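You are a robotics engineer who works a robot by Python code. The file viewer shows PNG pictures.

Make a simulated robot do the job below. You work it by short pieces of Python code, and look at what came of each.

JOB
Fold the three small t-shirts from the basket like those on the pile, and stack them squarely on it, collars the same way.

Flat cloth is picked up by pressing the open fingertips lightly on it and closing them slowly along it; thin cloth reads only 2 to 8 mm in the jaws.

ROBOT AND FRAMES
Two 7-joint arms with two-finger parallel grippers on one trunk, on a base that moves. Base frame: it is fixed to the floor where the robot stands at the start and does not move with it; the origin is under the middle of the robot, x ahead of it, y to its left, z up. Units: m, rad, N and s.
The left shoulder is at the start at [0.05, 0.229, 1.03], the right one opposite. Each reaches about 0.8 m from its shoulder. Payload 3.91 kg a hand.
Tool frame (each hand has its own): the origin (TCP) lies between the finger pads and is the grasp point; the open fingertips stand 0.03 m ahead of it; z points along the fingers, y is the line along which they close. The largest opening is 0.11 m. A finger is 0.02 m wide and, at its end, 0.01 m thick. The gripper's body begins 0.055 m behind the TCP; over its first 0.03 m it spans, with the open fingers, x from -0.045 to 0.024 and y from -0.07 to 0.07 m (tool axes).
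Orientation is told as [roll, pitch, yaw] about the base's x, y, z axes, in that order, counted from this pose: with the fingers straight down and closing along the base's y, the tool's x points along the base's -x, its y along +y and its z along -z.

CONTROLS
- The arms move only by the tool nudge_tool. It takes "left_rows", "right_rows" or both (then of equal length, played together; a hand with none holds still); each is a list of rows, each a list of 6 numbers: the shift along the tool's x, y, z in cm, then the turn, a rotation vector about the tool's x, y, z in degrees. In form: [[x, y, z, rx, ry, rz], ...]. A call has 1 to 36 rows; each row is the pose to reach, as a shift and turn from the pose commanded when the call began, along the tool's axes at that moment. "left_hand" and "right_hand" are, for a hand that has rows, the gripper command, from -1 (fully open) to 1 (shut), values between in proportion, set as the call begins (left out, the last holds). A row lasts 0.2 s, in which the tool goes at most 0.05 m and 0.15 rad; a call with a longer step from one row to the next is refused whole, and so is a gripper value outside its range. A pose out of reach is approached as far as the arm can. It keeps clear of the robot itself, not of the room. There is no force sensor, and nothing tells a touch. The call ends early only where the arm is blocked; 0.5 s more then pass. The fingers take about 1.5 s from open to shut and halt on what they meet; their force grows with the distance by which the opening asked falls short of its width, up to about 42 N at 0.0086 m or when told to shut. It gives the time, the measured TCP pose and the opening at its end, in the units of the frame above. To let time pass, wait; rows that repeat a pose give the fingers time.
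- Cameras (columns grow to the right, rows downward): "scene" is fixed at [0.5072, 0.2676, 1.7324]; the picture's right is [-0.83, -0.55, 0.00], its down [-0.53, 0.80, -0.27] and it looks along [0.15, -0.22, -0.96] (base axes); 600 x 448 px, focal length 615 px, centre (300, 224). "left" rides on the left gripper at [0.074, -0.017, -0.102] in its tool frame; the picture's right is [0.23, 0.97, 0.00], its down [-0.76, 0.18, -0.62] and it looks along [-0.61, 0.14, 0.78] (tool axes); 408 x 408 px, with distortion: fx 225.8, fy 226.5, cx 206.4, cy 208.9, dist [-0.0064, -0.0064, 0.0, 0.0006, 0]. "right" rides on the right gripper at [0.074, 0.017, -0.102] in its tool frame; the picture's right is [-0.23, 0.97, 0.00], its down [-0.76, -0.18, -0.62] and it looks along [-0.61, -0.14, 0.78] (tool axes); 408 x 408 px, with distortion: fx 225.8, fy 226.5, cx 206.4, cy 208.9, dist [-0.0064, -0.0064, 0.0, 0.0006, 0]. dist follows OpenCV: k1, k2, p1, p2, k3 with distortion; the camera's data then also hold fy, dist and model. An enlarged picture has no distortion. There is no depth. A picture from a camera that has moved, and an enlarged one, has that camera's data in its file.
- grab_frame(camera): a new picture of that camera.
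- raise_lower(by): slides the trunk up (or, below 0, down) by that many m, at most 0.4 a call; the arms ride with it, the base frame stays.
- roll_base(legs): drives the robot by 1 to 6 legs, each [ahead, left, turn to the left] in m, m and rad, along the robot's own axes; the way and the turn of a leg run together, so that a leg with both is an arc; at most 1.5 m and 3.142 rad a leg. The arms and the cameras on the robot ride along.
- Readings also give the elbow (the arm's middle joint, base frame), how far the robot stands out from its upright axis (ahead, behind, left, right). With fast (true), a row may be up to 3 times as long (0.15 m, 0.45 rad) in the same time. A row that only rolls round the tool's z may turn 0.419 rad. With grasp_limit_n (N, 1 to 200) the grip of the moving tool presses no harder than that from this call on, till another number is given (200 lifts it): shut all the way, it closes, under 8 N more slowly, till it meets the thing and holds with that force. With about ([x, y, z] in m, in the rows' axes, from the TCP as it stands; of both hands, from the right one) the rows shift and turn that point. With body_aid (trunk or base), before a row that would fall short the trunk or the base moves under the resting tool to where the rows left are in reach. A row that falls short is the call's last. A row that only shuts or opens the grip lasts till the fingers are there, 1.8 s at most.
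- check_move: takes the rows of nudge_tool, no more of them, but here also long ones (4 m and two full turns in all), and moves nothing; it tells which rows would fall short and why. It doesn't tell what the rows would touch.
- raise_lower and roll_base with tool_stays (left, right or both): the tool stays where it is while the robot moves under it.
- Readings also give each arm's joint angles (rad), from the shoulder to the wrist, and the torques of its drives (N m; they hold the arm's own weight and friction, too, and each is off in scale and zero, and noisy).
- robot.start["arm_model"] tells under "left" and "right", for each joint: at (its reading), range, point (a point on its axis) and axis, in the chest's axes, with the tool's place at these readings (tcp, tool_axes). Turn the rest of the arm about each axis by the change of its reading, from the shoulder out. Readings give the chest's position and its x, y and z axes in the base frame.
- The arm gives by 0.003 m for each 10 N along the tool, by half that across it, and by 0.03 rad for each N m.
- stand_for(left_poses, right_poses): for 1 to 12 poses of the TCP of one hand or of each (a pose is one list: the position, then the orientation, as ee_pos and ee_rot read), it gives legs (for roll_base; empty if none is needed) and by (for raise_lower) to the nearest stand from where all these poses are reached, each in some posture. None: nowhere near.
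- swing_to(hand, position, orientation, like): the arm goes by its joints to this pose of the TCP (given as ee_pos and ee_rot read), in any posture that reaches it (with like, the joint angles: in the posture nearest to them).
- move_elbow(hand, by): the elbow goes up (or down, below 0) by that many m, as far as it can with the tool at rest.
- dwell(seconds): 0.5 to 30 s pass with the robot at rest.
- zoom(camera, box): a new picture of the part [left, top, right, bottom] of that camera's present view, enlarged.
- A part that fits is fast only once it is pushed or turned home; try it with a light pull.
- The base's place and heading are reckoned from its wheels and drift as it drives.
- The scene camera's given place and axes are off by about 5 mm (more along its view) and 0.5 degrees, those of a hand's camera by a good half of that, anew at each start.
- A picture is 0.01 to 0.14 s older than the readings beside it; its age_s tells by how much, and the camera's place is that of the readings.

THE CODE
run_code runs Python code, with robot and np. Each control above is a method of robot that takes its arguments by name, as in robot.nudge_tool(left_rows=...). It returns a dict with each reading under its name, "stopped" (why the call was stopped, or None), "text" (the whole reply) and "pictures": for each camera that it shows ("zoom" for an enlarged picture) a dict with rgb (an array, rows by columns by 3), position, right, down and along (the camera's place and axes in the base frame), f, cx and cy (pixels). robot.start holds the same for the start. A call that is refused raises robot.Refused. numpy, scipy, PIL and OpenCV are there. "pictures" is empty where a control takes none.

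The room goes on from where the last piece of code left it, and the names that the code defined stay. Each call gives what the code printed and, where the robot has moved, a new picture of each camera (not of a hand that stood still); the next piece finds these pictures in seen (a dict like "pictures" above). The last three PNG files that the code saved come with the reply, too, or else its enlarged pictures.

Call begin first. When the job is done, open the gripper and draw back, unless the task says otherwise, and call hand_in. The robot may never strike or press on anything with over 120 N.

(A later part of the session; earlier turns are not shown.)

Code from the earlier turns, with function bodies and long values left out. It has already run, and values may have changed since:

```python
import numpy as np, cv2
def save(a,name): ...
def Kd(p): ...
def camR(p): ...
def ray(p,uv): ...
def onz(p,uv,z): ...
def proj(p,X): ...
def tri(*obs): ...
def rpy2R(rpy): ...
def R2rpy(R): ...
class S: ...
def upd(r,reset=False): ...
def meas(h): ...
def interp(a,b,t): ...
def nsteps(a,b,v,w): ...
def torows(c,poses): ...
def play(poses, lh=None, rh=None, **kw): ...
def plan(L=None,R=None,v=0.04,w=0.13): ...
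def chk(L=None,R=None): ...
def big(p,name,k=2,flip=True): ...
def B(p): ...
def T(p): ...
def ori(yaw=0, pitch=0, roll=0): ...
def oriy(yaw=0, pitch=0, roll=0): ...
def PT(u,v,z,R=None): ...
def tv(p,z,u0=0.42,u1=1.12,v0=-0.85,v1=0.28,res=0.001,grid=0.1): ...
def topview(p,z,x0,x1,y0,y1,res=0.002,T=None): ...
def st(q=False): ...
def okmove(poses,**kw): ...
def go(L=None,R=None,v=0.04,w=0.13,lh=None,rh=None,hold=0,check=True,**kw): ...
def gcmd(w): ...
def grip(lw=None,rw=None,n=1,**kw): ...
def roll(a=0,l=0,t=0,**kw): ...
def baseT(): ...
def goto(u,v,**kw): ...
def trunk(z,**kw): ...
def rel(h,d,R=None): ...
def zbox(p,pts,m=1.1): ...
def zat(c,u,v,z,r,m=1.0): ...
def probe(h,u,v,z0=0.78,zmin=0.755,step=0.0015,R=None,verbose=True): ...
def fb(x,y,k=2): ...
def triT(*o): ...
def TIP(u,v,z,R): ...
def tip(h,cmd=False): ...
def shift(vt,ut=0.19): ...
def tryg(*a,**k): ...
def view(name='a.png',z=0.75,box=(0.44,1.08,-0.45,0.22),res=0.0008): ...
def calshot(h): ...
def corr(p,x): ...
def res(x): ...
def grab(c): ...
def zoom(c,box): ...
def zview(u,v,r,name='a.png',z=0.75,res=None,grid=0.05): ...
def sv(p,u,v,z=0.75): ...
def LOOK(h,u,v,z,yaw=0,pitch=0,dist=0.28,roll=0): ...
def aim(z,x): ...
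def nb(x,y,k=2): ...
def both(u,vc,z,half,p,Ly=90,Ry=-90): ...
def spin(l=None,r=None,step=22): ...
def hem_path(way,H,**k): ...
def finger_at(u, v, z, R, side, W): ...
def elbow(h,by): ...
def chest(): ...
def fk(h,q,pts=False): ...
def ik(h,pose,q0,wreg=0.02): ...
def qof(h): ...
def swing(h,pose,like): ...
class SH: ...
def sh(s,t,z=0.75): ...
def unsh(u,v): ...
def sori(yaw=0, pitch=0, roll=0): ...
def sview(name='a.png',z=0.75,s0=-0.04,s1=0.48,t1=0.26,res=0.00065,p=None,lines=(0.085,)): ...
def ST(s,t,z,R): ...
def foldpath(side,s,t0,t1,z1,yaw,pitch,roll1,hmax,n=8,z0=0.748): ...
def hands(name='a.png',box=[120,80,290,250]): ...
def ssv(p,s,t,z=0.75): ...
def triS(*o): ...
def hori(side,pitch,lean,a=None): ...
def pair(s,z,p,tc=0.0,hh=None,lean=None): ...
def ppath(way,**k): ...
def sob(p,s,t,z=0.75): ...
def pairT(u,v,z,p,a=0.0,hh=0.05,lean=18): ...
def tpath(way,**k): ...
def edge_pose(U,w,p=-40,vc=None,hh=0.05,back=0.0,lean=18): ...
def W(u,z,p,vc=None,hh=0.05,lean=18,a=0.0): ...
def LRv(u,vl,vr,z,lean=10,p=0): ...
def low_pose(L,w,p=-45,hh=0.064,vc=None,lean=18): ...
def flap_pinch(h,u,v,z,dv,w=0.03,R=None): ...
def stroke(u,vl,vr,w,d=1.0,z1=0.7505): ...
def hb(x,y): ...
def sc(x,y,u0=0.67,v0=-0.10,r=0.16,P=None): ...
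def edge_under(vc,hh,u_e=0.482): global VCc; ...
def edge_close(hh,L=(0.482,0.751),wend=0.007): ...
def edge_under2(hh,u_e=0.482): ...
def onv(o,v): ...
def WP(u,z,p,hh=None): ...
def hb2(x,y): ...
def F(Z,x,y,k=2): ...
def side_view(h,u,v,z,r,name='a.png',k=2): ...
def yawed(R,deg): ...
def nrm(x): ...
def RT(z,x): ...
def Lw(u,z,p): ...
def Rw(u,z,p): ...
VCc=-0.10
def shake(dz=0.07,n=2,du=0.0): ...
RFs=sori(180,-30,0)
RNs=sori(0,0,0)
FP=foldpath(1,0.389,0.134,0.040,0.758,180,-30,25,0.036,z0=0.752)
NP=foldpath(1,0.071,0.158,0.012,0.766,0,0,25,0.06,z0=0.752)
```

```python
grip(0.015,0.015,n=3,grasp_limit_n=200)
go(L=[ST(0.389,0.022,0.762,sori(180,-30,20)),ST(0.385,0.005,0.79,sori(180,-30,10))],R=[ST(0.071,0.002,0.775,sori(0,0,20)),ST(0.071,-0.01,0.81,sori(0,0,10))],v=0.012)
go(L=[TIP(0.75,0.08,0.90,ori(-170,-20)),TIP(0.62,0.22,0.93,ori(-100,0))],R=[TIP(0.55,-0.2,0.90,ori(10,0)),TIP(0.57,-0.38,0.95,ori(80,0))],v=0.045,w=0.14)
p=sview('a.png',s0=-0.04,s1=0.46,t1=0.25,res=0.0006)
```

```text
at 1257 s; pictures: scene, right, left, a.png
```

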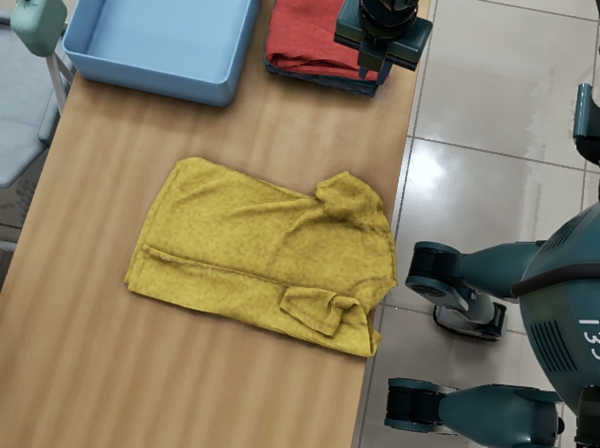

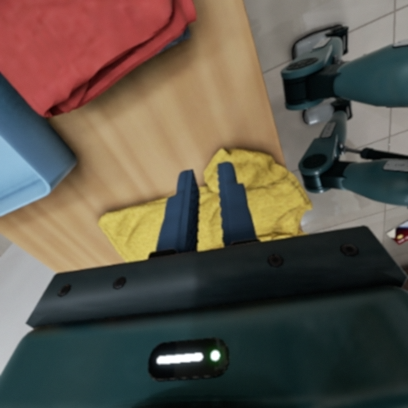

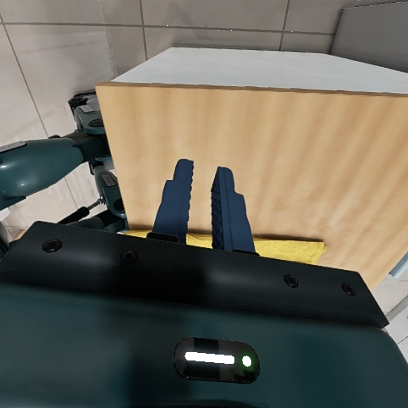

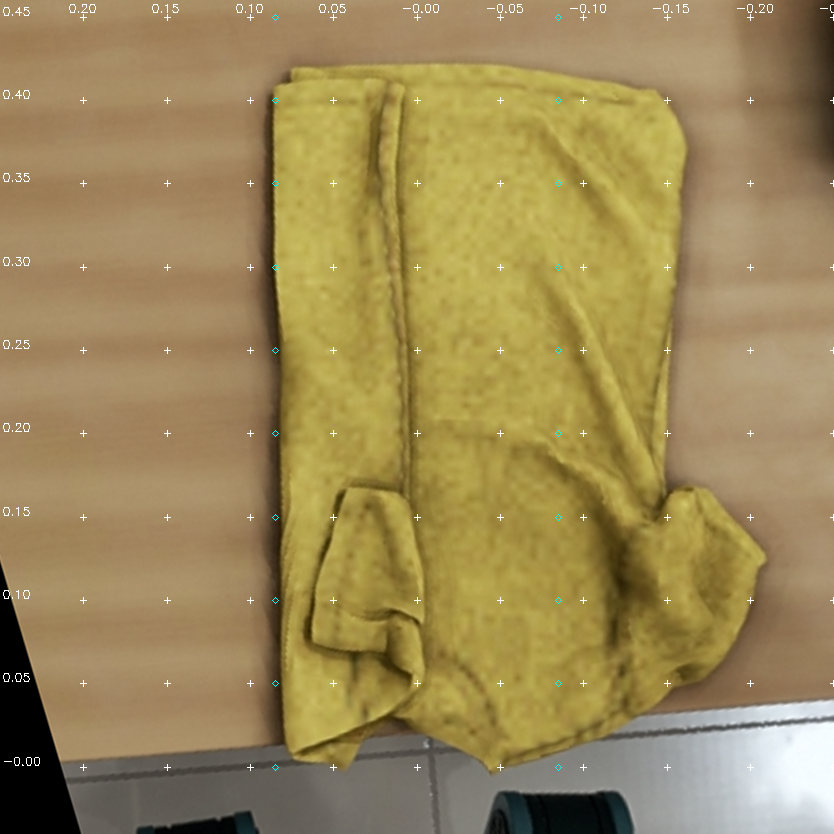

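```python
go(R=[TIP(0.66,-0.34,0.92,ori(150,-20)),ST(0.378,-0.151,0.80,RFs)],v=0.045,w=0.14,rh=gcmd(0.032))
tryg([TIP(0.56,0.0,0.90,ori(-30,0)),ST(0.074,-0.173,0.80,RNs)],None,v=0.045,w=0.14,lh=gcmd(0.034))
print(tip('left'),tip('right'))
go(R=ST(0.381,-0.151,0.7452,RFs),L=ST(0.074,-0.173,0.7428,RNs),v=0.012,hold=1)
ZL,ZR=hands('a.png',[100,60,320,280]); print(tip('left'),tip('right'))
go(R=ST(0.381,-0.141,0.7452,RFs),L=ST(0.074,-0.163,0.7428,RNs),v=0.003,lh=1,rh=1,hold=3,grasp_limit_n=15)
go(R=ST(0.381,-0.138,0.765,RFs),L=ST(0.074,-0.159,0.768,RNs),v=0.01,hold=1)
ZL,ZR=hands('b.png',[100,60,320,280]); print(S.last['left_grip_width'],S.last['right_grip_width'])
```

```text
[ 0.5219 -0.2659  0.8005] [ 0.8284 -0.2654  0.8021]
[ 0.5239 -0.2683  0.7445] [ 0.8329 -0.2678  0.7475]
0.0034 0.0032
at 1269 s; pictures: scene, right, left, a.png, b.png
```

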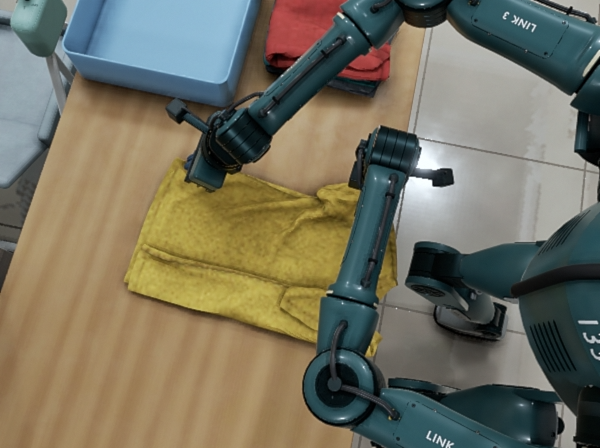

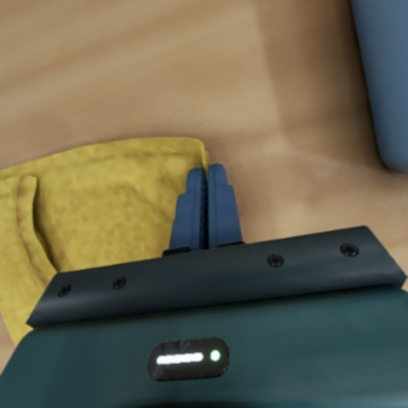

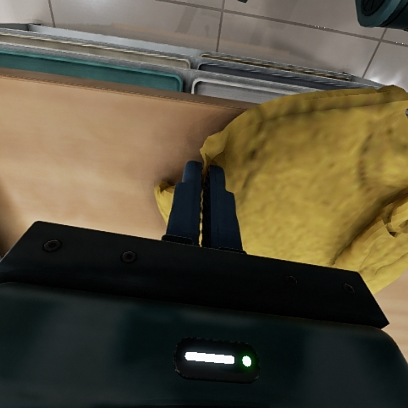

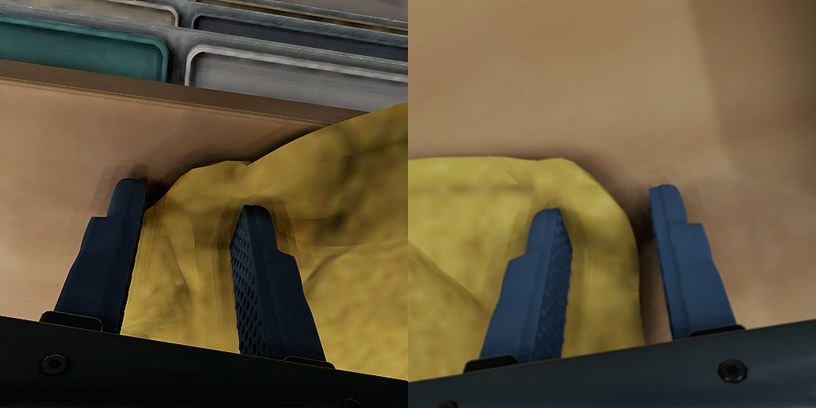

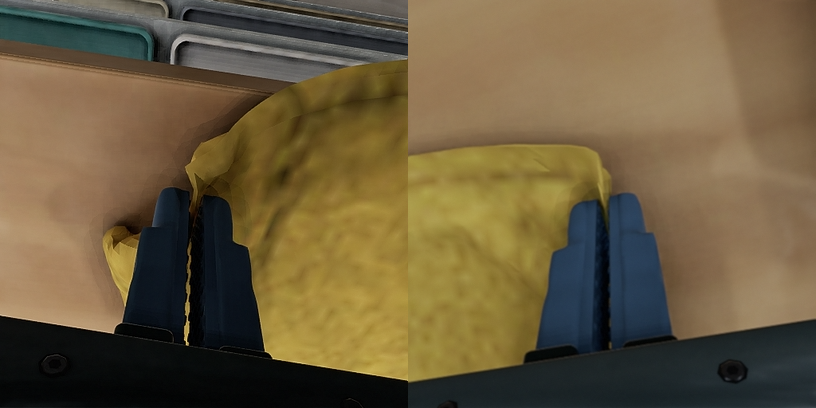

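```python
FP=foldpath(-1,0.383,0.138,0.039,0.758,180,-30,25,0.036,z0=0.752); NP=foldpath(-1,0.072,0.158,0.018,0.767,0,0,25,0.06,z0=0.752)
tryg(NP,FP,v=0.02,hold=1)
ZL,ZR=hands('b.png',[40,20,368,348]); print(tip('left'),tip('right'))
grip(0.015,0.015,n=3,grasp_limit_n=200)
go(R=[ST(0.383,-0.022,0.763,sori(180,-30,-20)),ST(0.38,-0.008,0.795,sori(180,-30,-10))],L=[ST(0.072,-0.008,0.778,sori(0,0,-20)),ST(0.072,0.0,0.81,sori(0,0,-10))],v=0.012)
go(R=[TIP(0.72,-0.26,0.92,ori(160,-20)),TIP(0.58,-0.36,0.95,ori(90,0))],L=[TIP(0.55,0.0,0.90,ori(-20,0)),TIP(0.58,0.20,0.93,ori(-90,0))],v=0.045,w=0.14)
p=sview('a.png',s0=-0.04,s1=0.46,t1=0.25,res=0.0006)
```

```text
[ 0.5331 -0.1124  0.7673] [ 0.8433 -0.1558  0.759 ]
at 1284 s; pictures: scene, right, left, b.png, a.png
```

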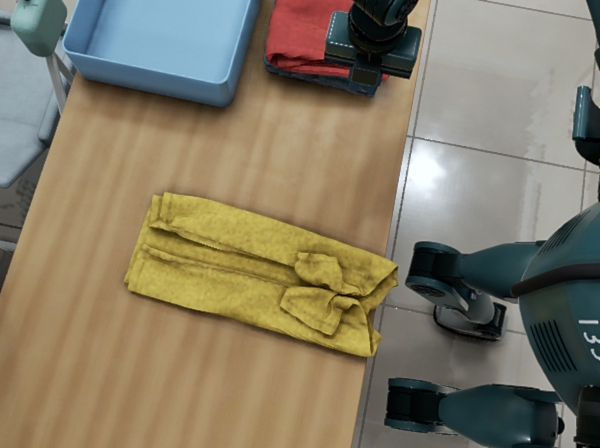

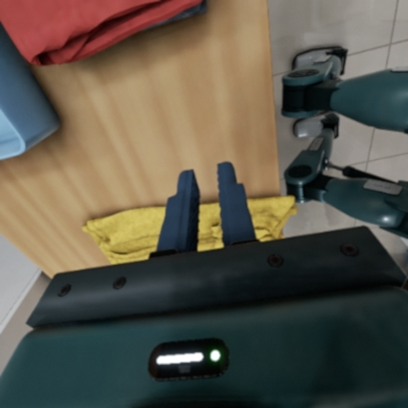

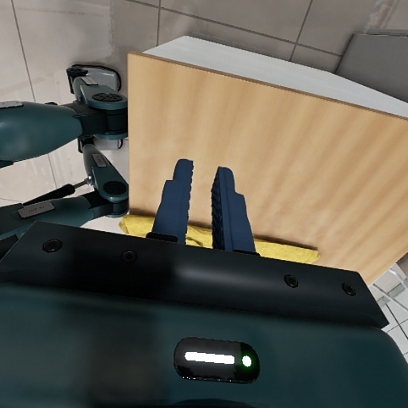

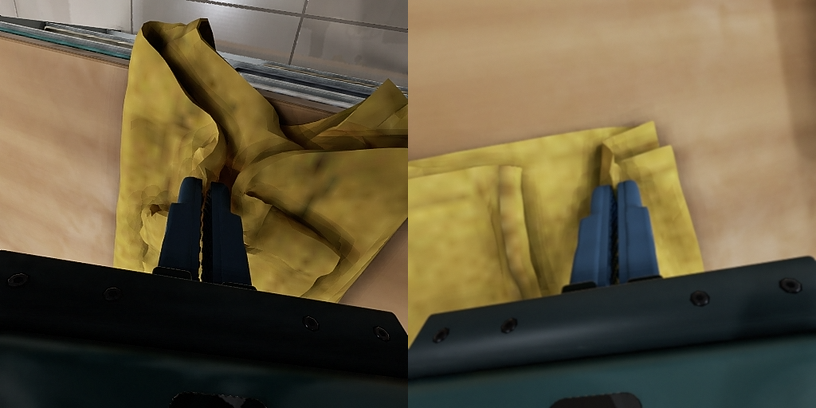

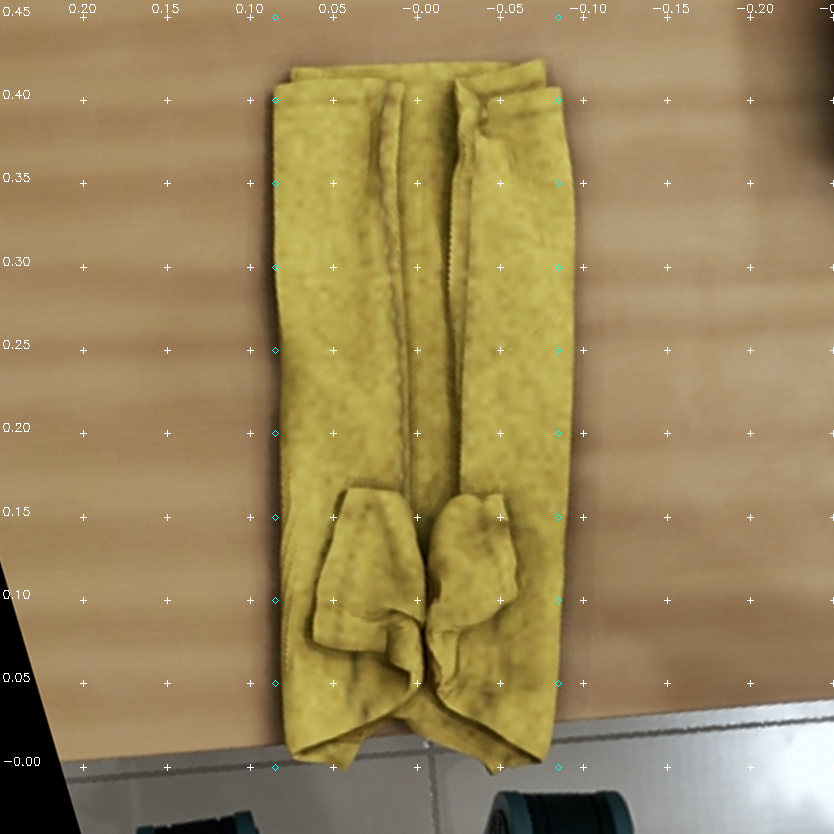

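```python
RL=hori(1,0,18); RR=hori(-1,0,18)
go(L=ST(0.28,0.045,0.79,RL),R=ST(0.285,-0.111,0.79,RR),v=0.045,lh=gcmd(0.08),rh=gcmd(0.08))
go(L=ST(0.28,0.045,0.7475,RL),R=ST(0.285,-0.111,0.744,RR),v=0.012,hold=1)
go(R=[ST(0.285,-0.095,0.744,RR),ST(0.285,-0.084,0.7505,RR),ST(0.285,-0.060,0.7505,RR)],v=0.005,hold=1)
go(L=ST(0.28,0.045,0.79,RL),R=ST(0.285,-0.06,0.79,RR),v=0.02)
c=sh(0.225,-0.003)
tpath([(c[0],c[1],0.79,0,SH.a,0.052,18)],v=0.04,lh=gcmd(0.10),rh=gcmd(0.10),hold=1)
tpath([(c[0],c[1],0.747,0,SH.a,0.052,18)],v=0.012,hold=1)
tpath([(c[0]-0.010,-0.10,0.747,0,np.radians(0.5),0.052,18)],v=0.004,w=0.02,hold=1)
tpath([(c[0]-0.010,-0.10,0.79,0,0,0.052,18),(0.58,-0.10,0.87,0,0,0.19,18)],v=0.04)
p=zview(0.67,-0.10,0.25,'c.png')
```

```text
at 1296 s; pictures: scene, right, left, c.png
```

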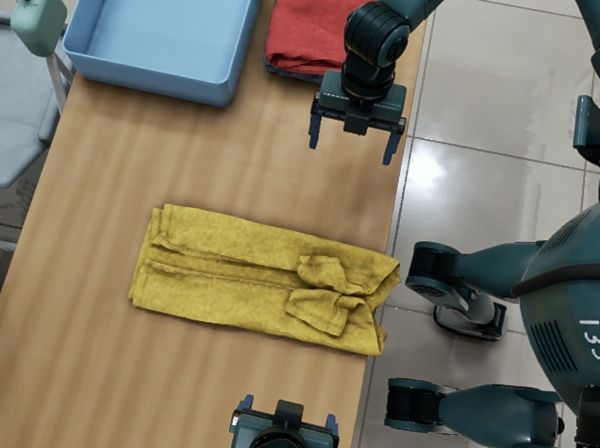

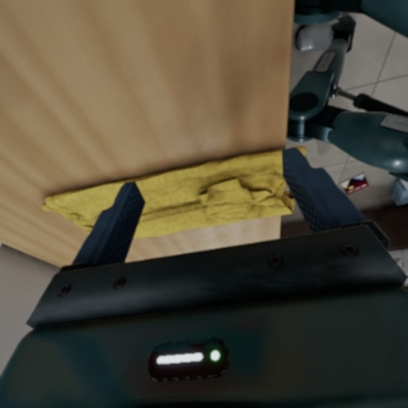

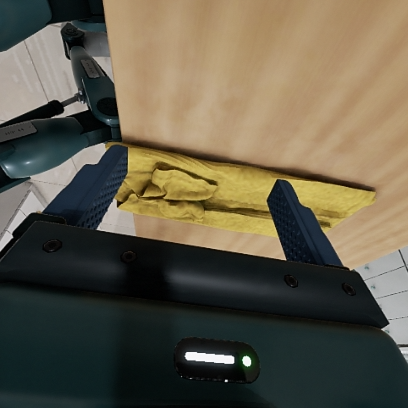

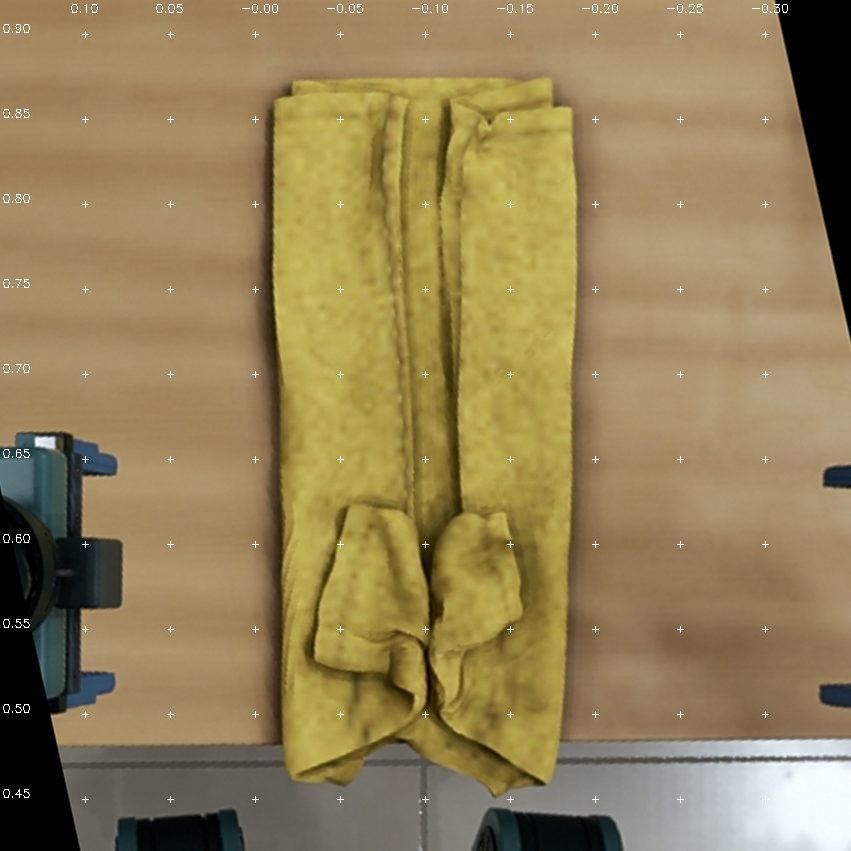

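```python
def edge_under(vc,hh,u_e=0.482):
    global VCc
    VCc=vc
    tpath([W(0.49,0.84,-15,hh=hh),low_pose((0.437,0.77),0.11,-40,hh)],v=0.04,lh=-1,rh=-1,grasp_limit_n=200)
    edge_under2(hh,u_e)
trunk(1.22)
HE=0.060
edge_under(-0.0985,HE)
ZL,ZR=hands('a.png',[40,50,368,378])
edge_close(HE,(0.484,0.750),0.004)
tpath([W(0.492,0.79,-38,hh=HE)],v=0.012,hold=1)
ZL,ZR=hands('b.png',[90,50,320,280])
```

```text
0.0039 0.0039
at 1312 s; pictures: scene, right, left, a.png, b.png
```

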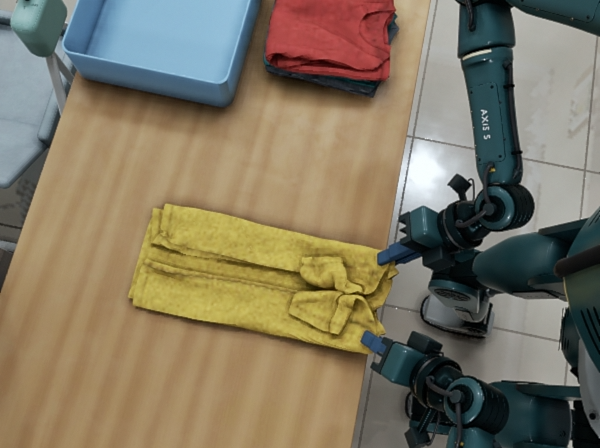

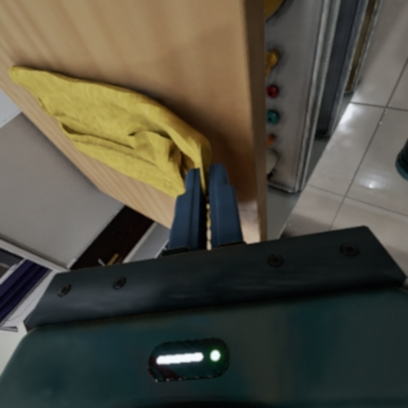

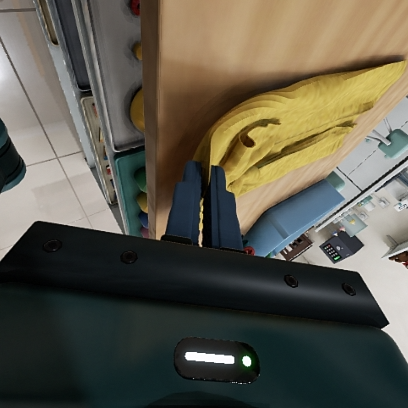

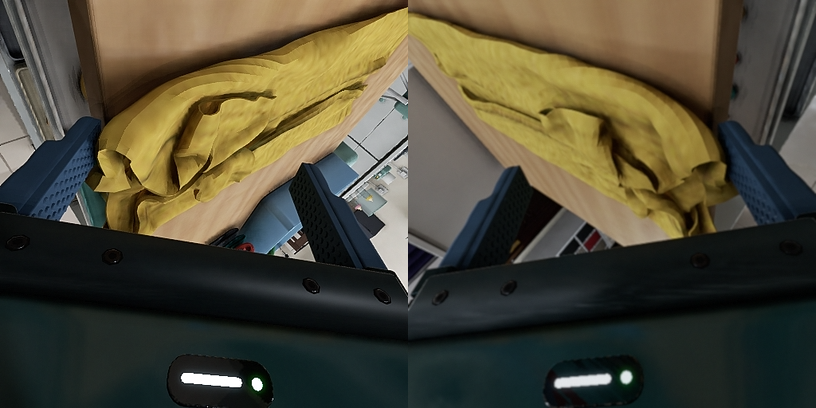

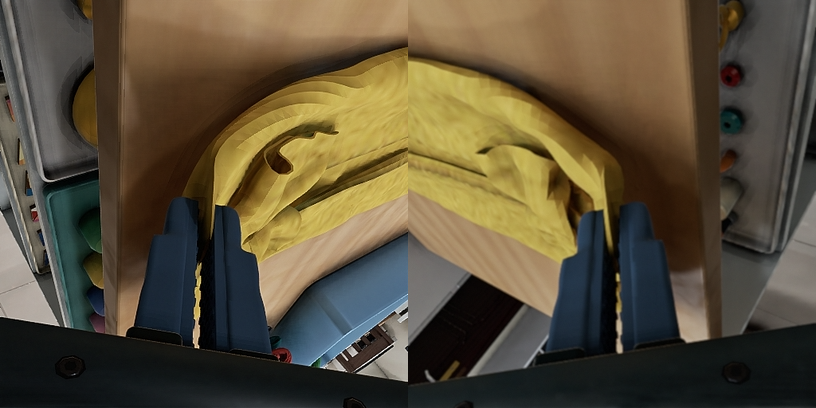

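```python
tpath([W(0.498,0.88,-22,hh=HE),W(0.508,0.968,-5,hh=HE)],v=0.022,hold=1)
keep=dict(S.cmd); trunk(1.10,tool_stays='both'); S.cmd.update(keep)
p=zview(0.62,-0.10,0.20,'c.png')
ZL,ZR=hands('a.png',[0,0,408,408])
```

```text
at 1317 s; pictures: scene, right, left, c.png, a.png
```

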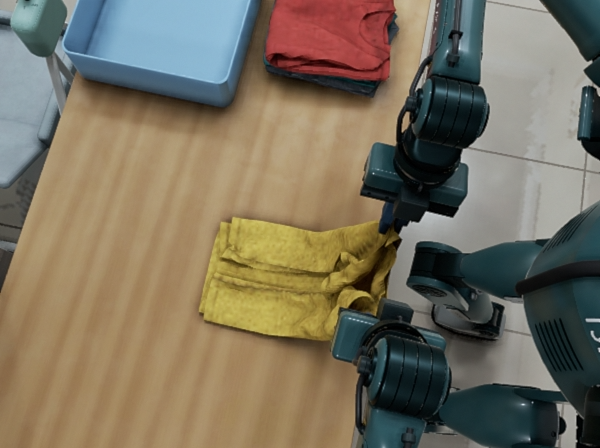

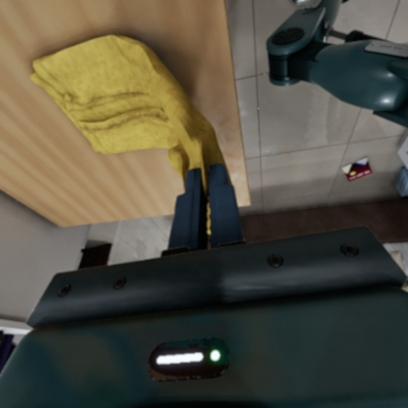

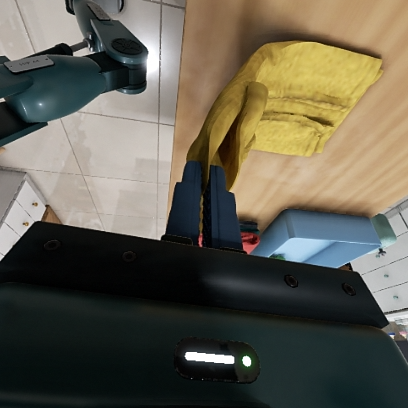

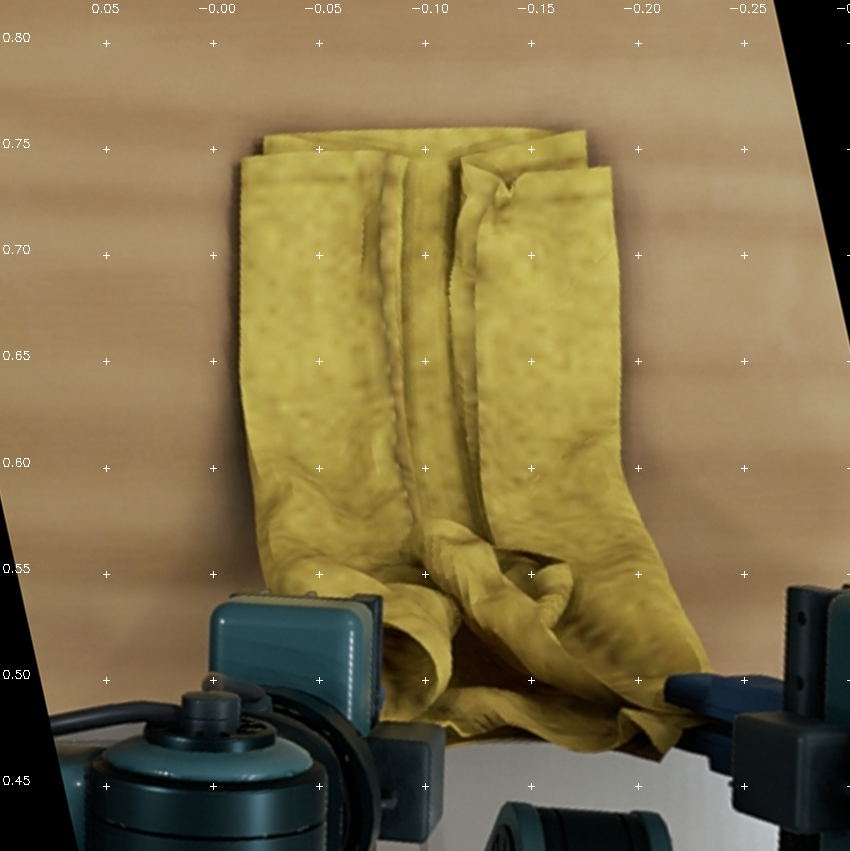

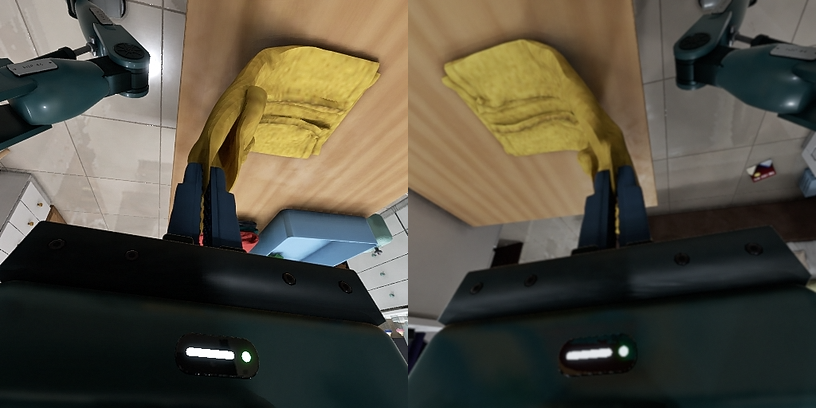

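```python
VCc=-0.101
tpath([W(0.525,0.945,0,hh=HE),W(0.59,0.93,8,hh=HE),W(0.655,0.898,14,hh=HE),W(0.708,0.847,18,hh=HE)],v=0.02)
ZL,ZR=hands('b.png',[20,0,388,368])
tpath([W(0.735,0.795,20,hh=HE),W(0.742,0.768,20,hh=HE)],v=0.018,hold=1)
p=zview(0.66,-0.10,0.16,'c.png')
ZL,ZR=hands('a.png',[20,0,388,368])
```

```text
at 1322 s; pictures: scene, right, left, b.png, c.png, a.png
```

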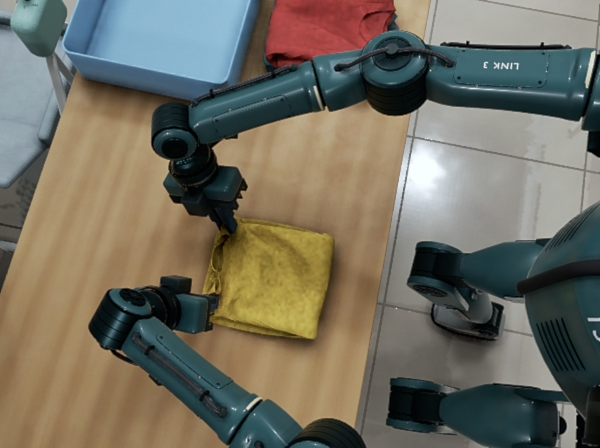

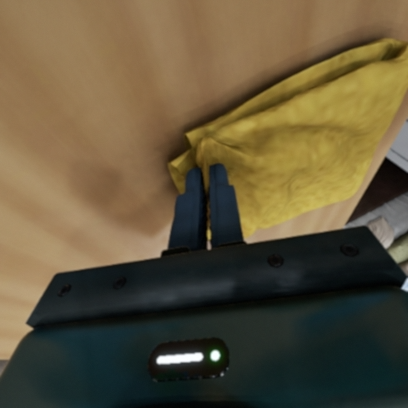

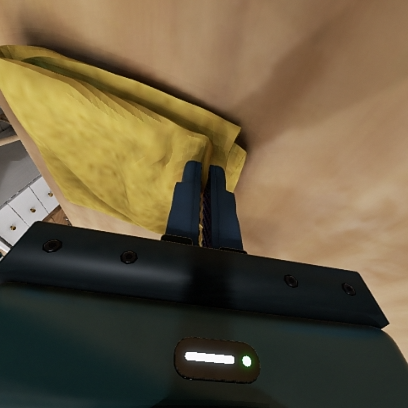

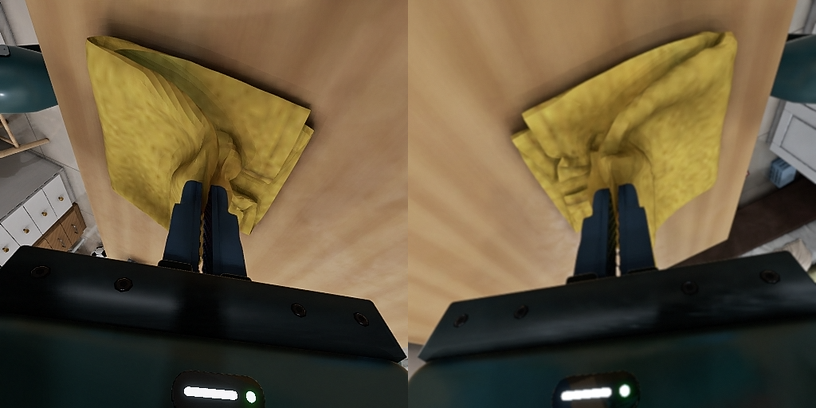

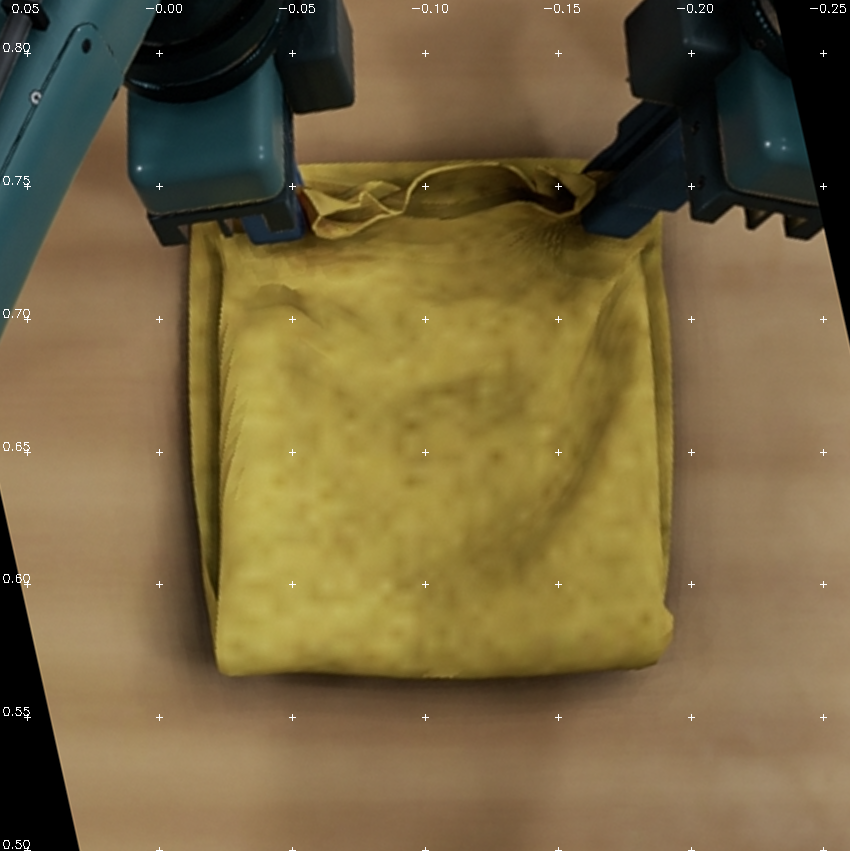

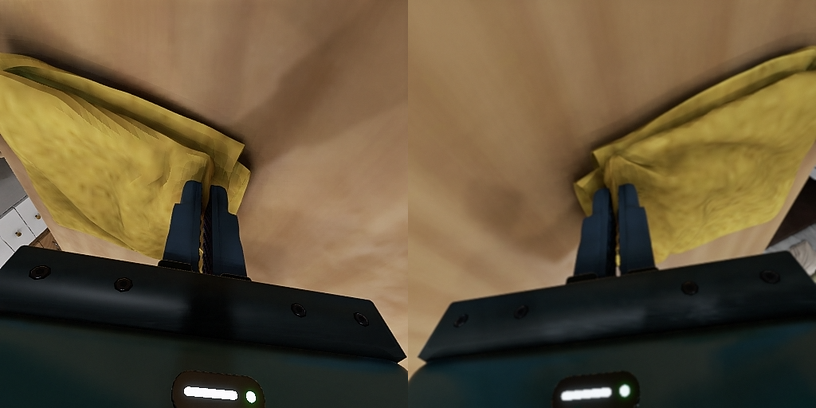

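```python
grip(0.016,0.016,n=3,grasp_limit_n=200)
tpath([W(0.760,0.767,14,hh=HE),W(0.79,0.768,2,hh=HE),W(0.795,0.82,0,hh=HE)],v=0.012)
tpath([W(0.70,0.86,0,hh=0.17)],v=0.045)
p=zview(0.66,-0.10,0.16,'c.png')
ZL,ZR=hands('a.png',[60,30,350,320])
```

```text
at 1327 s; pictures: scene, right, left, c.png, a.png
```

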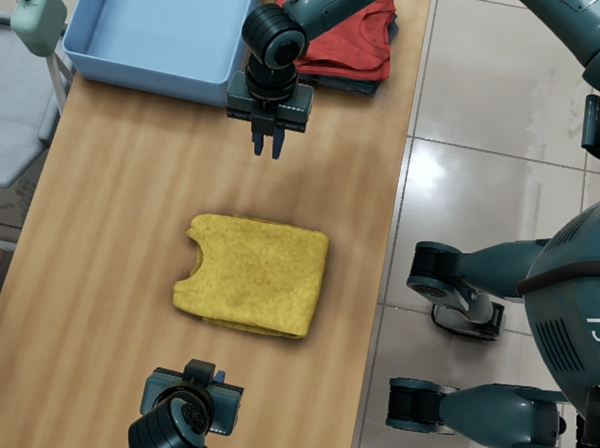

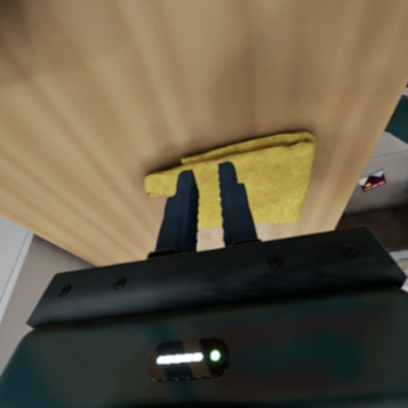

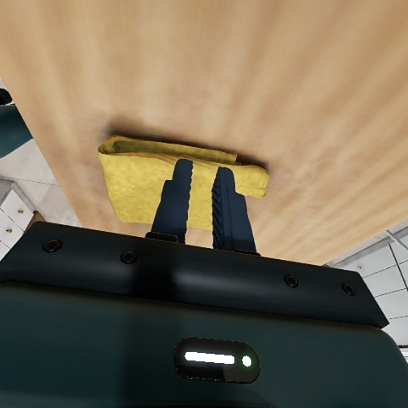

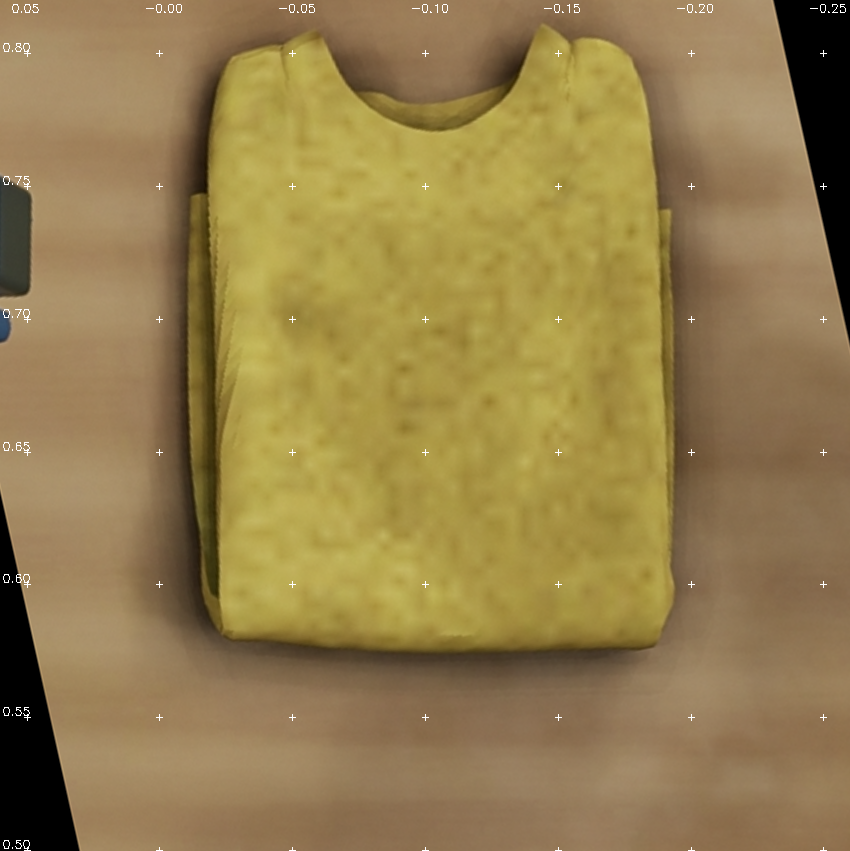

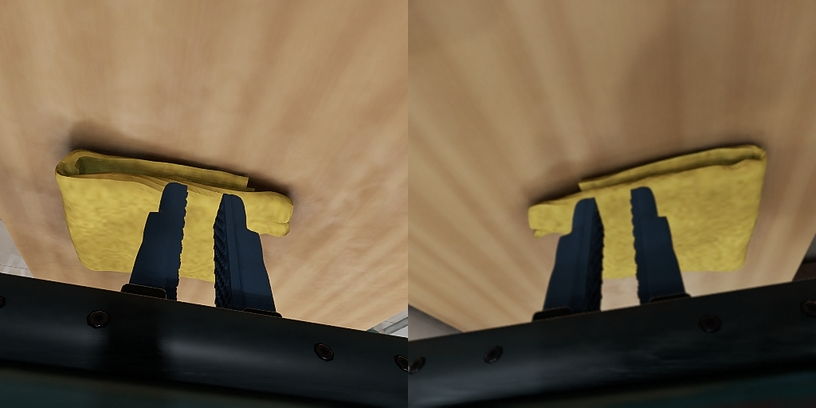

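```python
def spin180(cu,cv,z,cu1=None,extra=3):
    cu1=cu if cu1 is None else cu1; cm=(cu+cu1)/2
    go(L=TIP(cu,cv,0.81,ori(0,0)),R=TIP(0.58,-0.35,0.92,hori(-1,0,18,0)),v=0.045,w=0.14,lh=gcmd(0.105),hold=1)
    go(L=TIP(cu,cv,z,ori(0,0)),v=0.012,hold=1); print(tip('left'))
    go(L=[TIP(cu+(cm-cu)*k/3,cv,z,ori(-30*k,0)) for k in range(1,4)],w=0.08)
    go(L=[TIP(cm+(cu1-cm)*k/3,cv,z,ori(-90-(30+extra/3)*k,0)) for k in range(1,4)],w=0.08,hold=1)
    go(L=TIP(cu1,cv,0.81,ori(-180-extra,0)),v=0.02)
    go(L=[TIP(0.62,0.02,0.86,ori(-140,0)),TIP(0.60,0.09,0.87,hori(1,0,18,0))],v=0.045,w=0.14)
spin180(0.68,-0.102,0.7495,0.67)
p=zview(0.66,-0.10,0.16,'c.png')
```

```text
[ 0.6761 -0.1025  0.7505]
at 1345 s; pictures: scene, right, left, c.png
```

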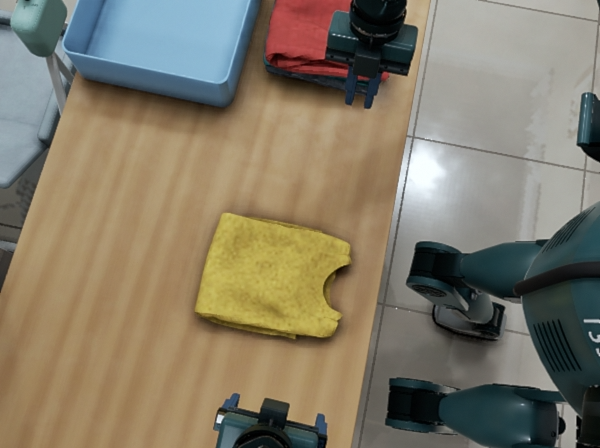

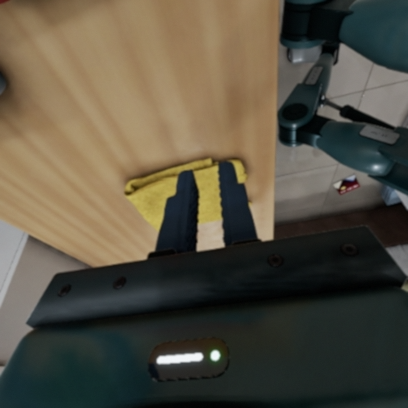

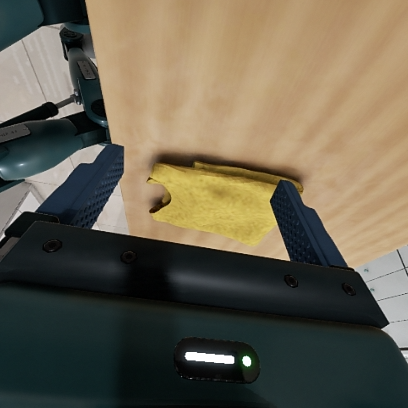

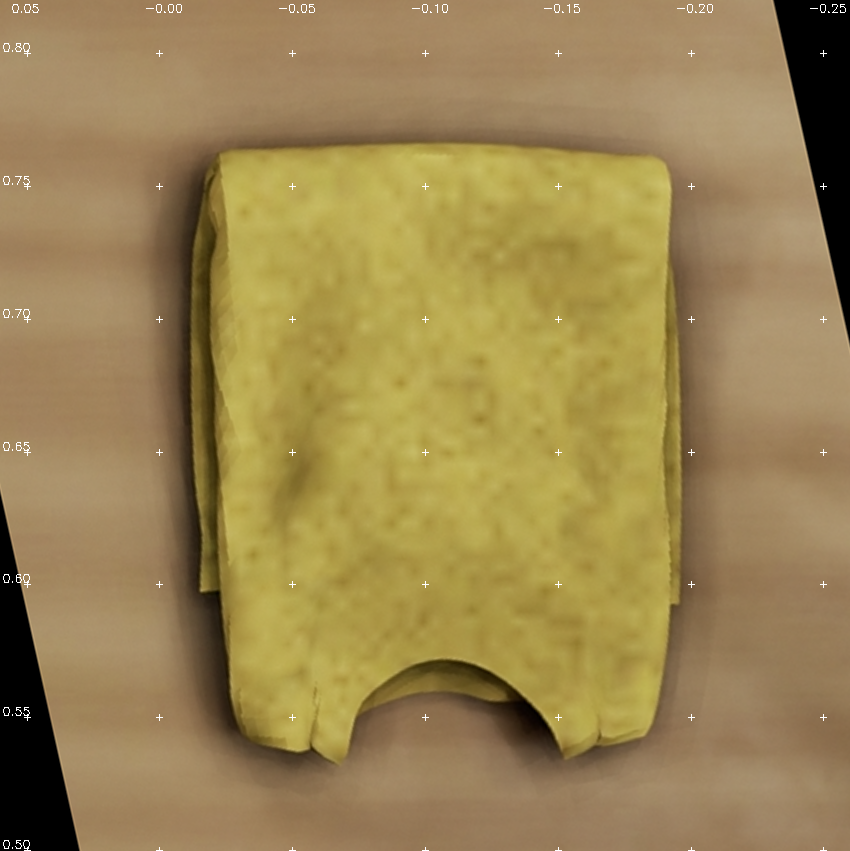

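```python
def slide(c0,a0,c1,z,w=0.10,hh=0.052,a1=0.0):
    tpath([(c0[0],c0[1],0.80,0,a0,hh,18)],v=0.045,w=0.14,lh=gcmd(w),rh=gcmd(w),hold=1)
    tpath([(c0[0],c0[1],z,0,a0,hh,18)],v=0.012,hold=1)
    tpath([(c1[0],c1[1],z,0,a1,hh,18)],v=0.012,w=0.03,hold=1)
    tpath([(c1[0],c1[1],0.80,0,a1,hh,18),(0.57,-0.10,0.87,0,0,0.19,18)],v=0.04)
slide((0.675,-0.104),np.radians(1.0),(0.598,-0.10),0.7515)
p=zview(0.57,-0.10,0.16,'c.png')
trunk(1.22)
HE=0.060
edge_under(-0.1035,HE)
ZL,ZR=hands('a.png',[40,50,368,378])
```

```text
at 1360 s; pictures: scene, right, left, c.png, a.png
```

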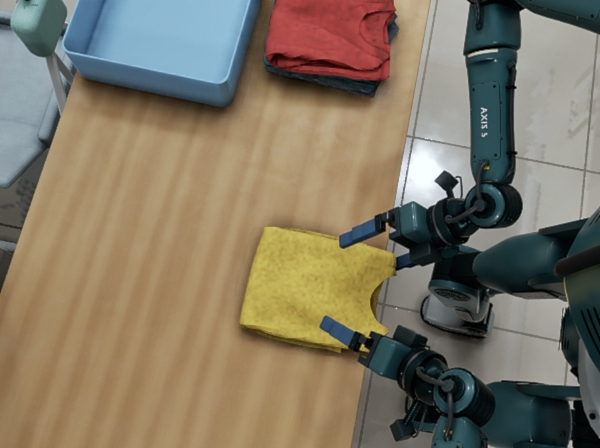

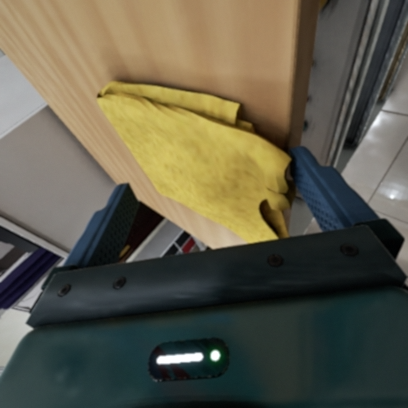

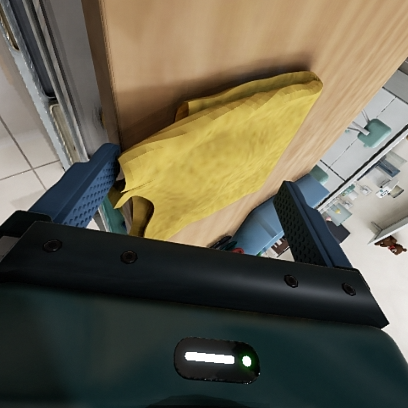

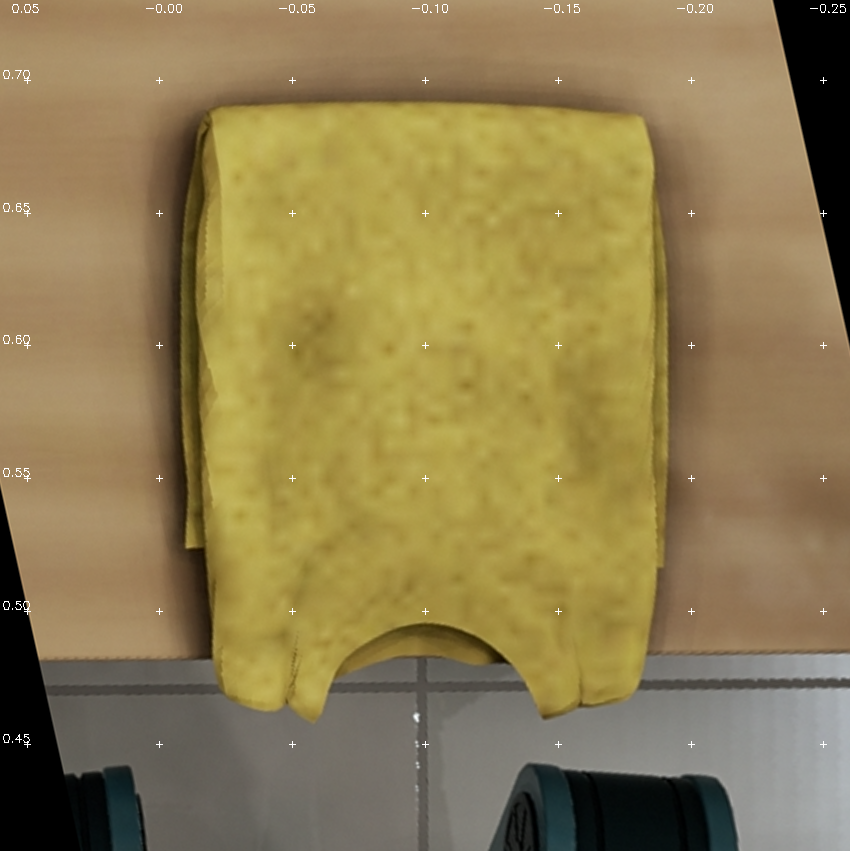

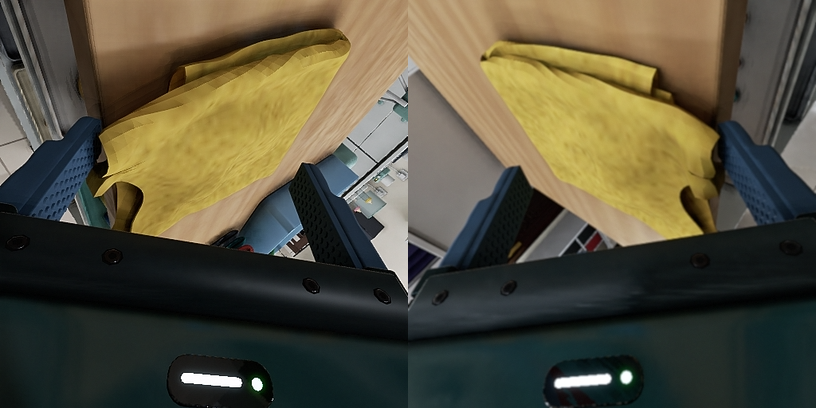

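```python
edge_close(HE,(0.483,0.750),0.004)
VCc=-0.1015
tpath([W(0.492,0.80,-38,hh=HE),W(0.53,0.875,-25,hh=HE),W(0.60,0.925,-12,hh=HE),W(0.68,0.94,-5,hh=HE),W(0.745,0.925,0,hh=HE)],v=0.025,hold=1)
ZL,ZR=hands('b.png',[20,0,388,368])
tpath([W(0.72,0.915,-3,hh=HE),W(0.66,0.912,-12,hh=HE),W(0.60,0.885,-24,hh=HE),W(0.558,0.84,-34,hh=HE),W(0.535,0.79,-41,hh=HE),W(0.529,0.768,-43,hh=HE)],v=0.02,hold=1)
p=zview(0.60,-0.10,0.16,'c.png')
ZL,ZR=hands('a.png',[20,0,388,368])
```

```text
0.0041 0.0032
at 1374 s; pictures: scene, right, left, b.png, c.png, a.png
```

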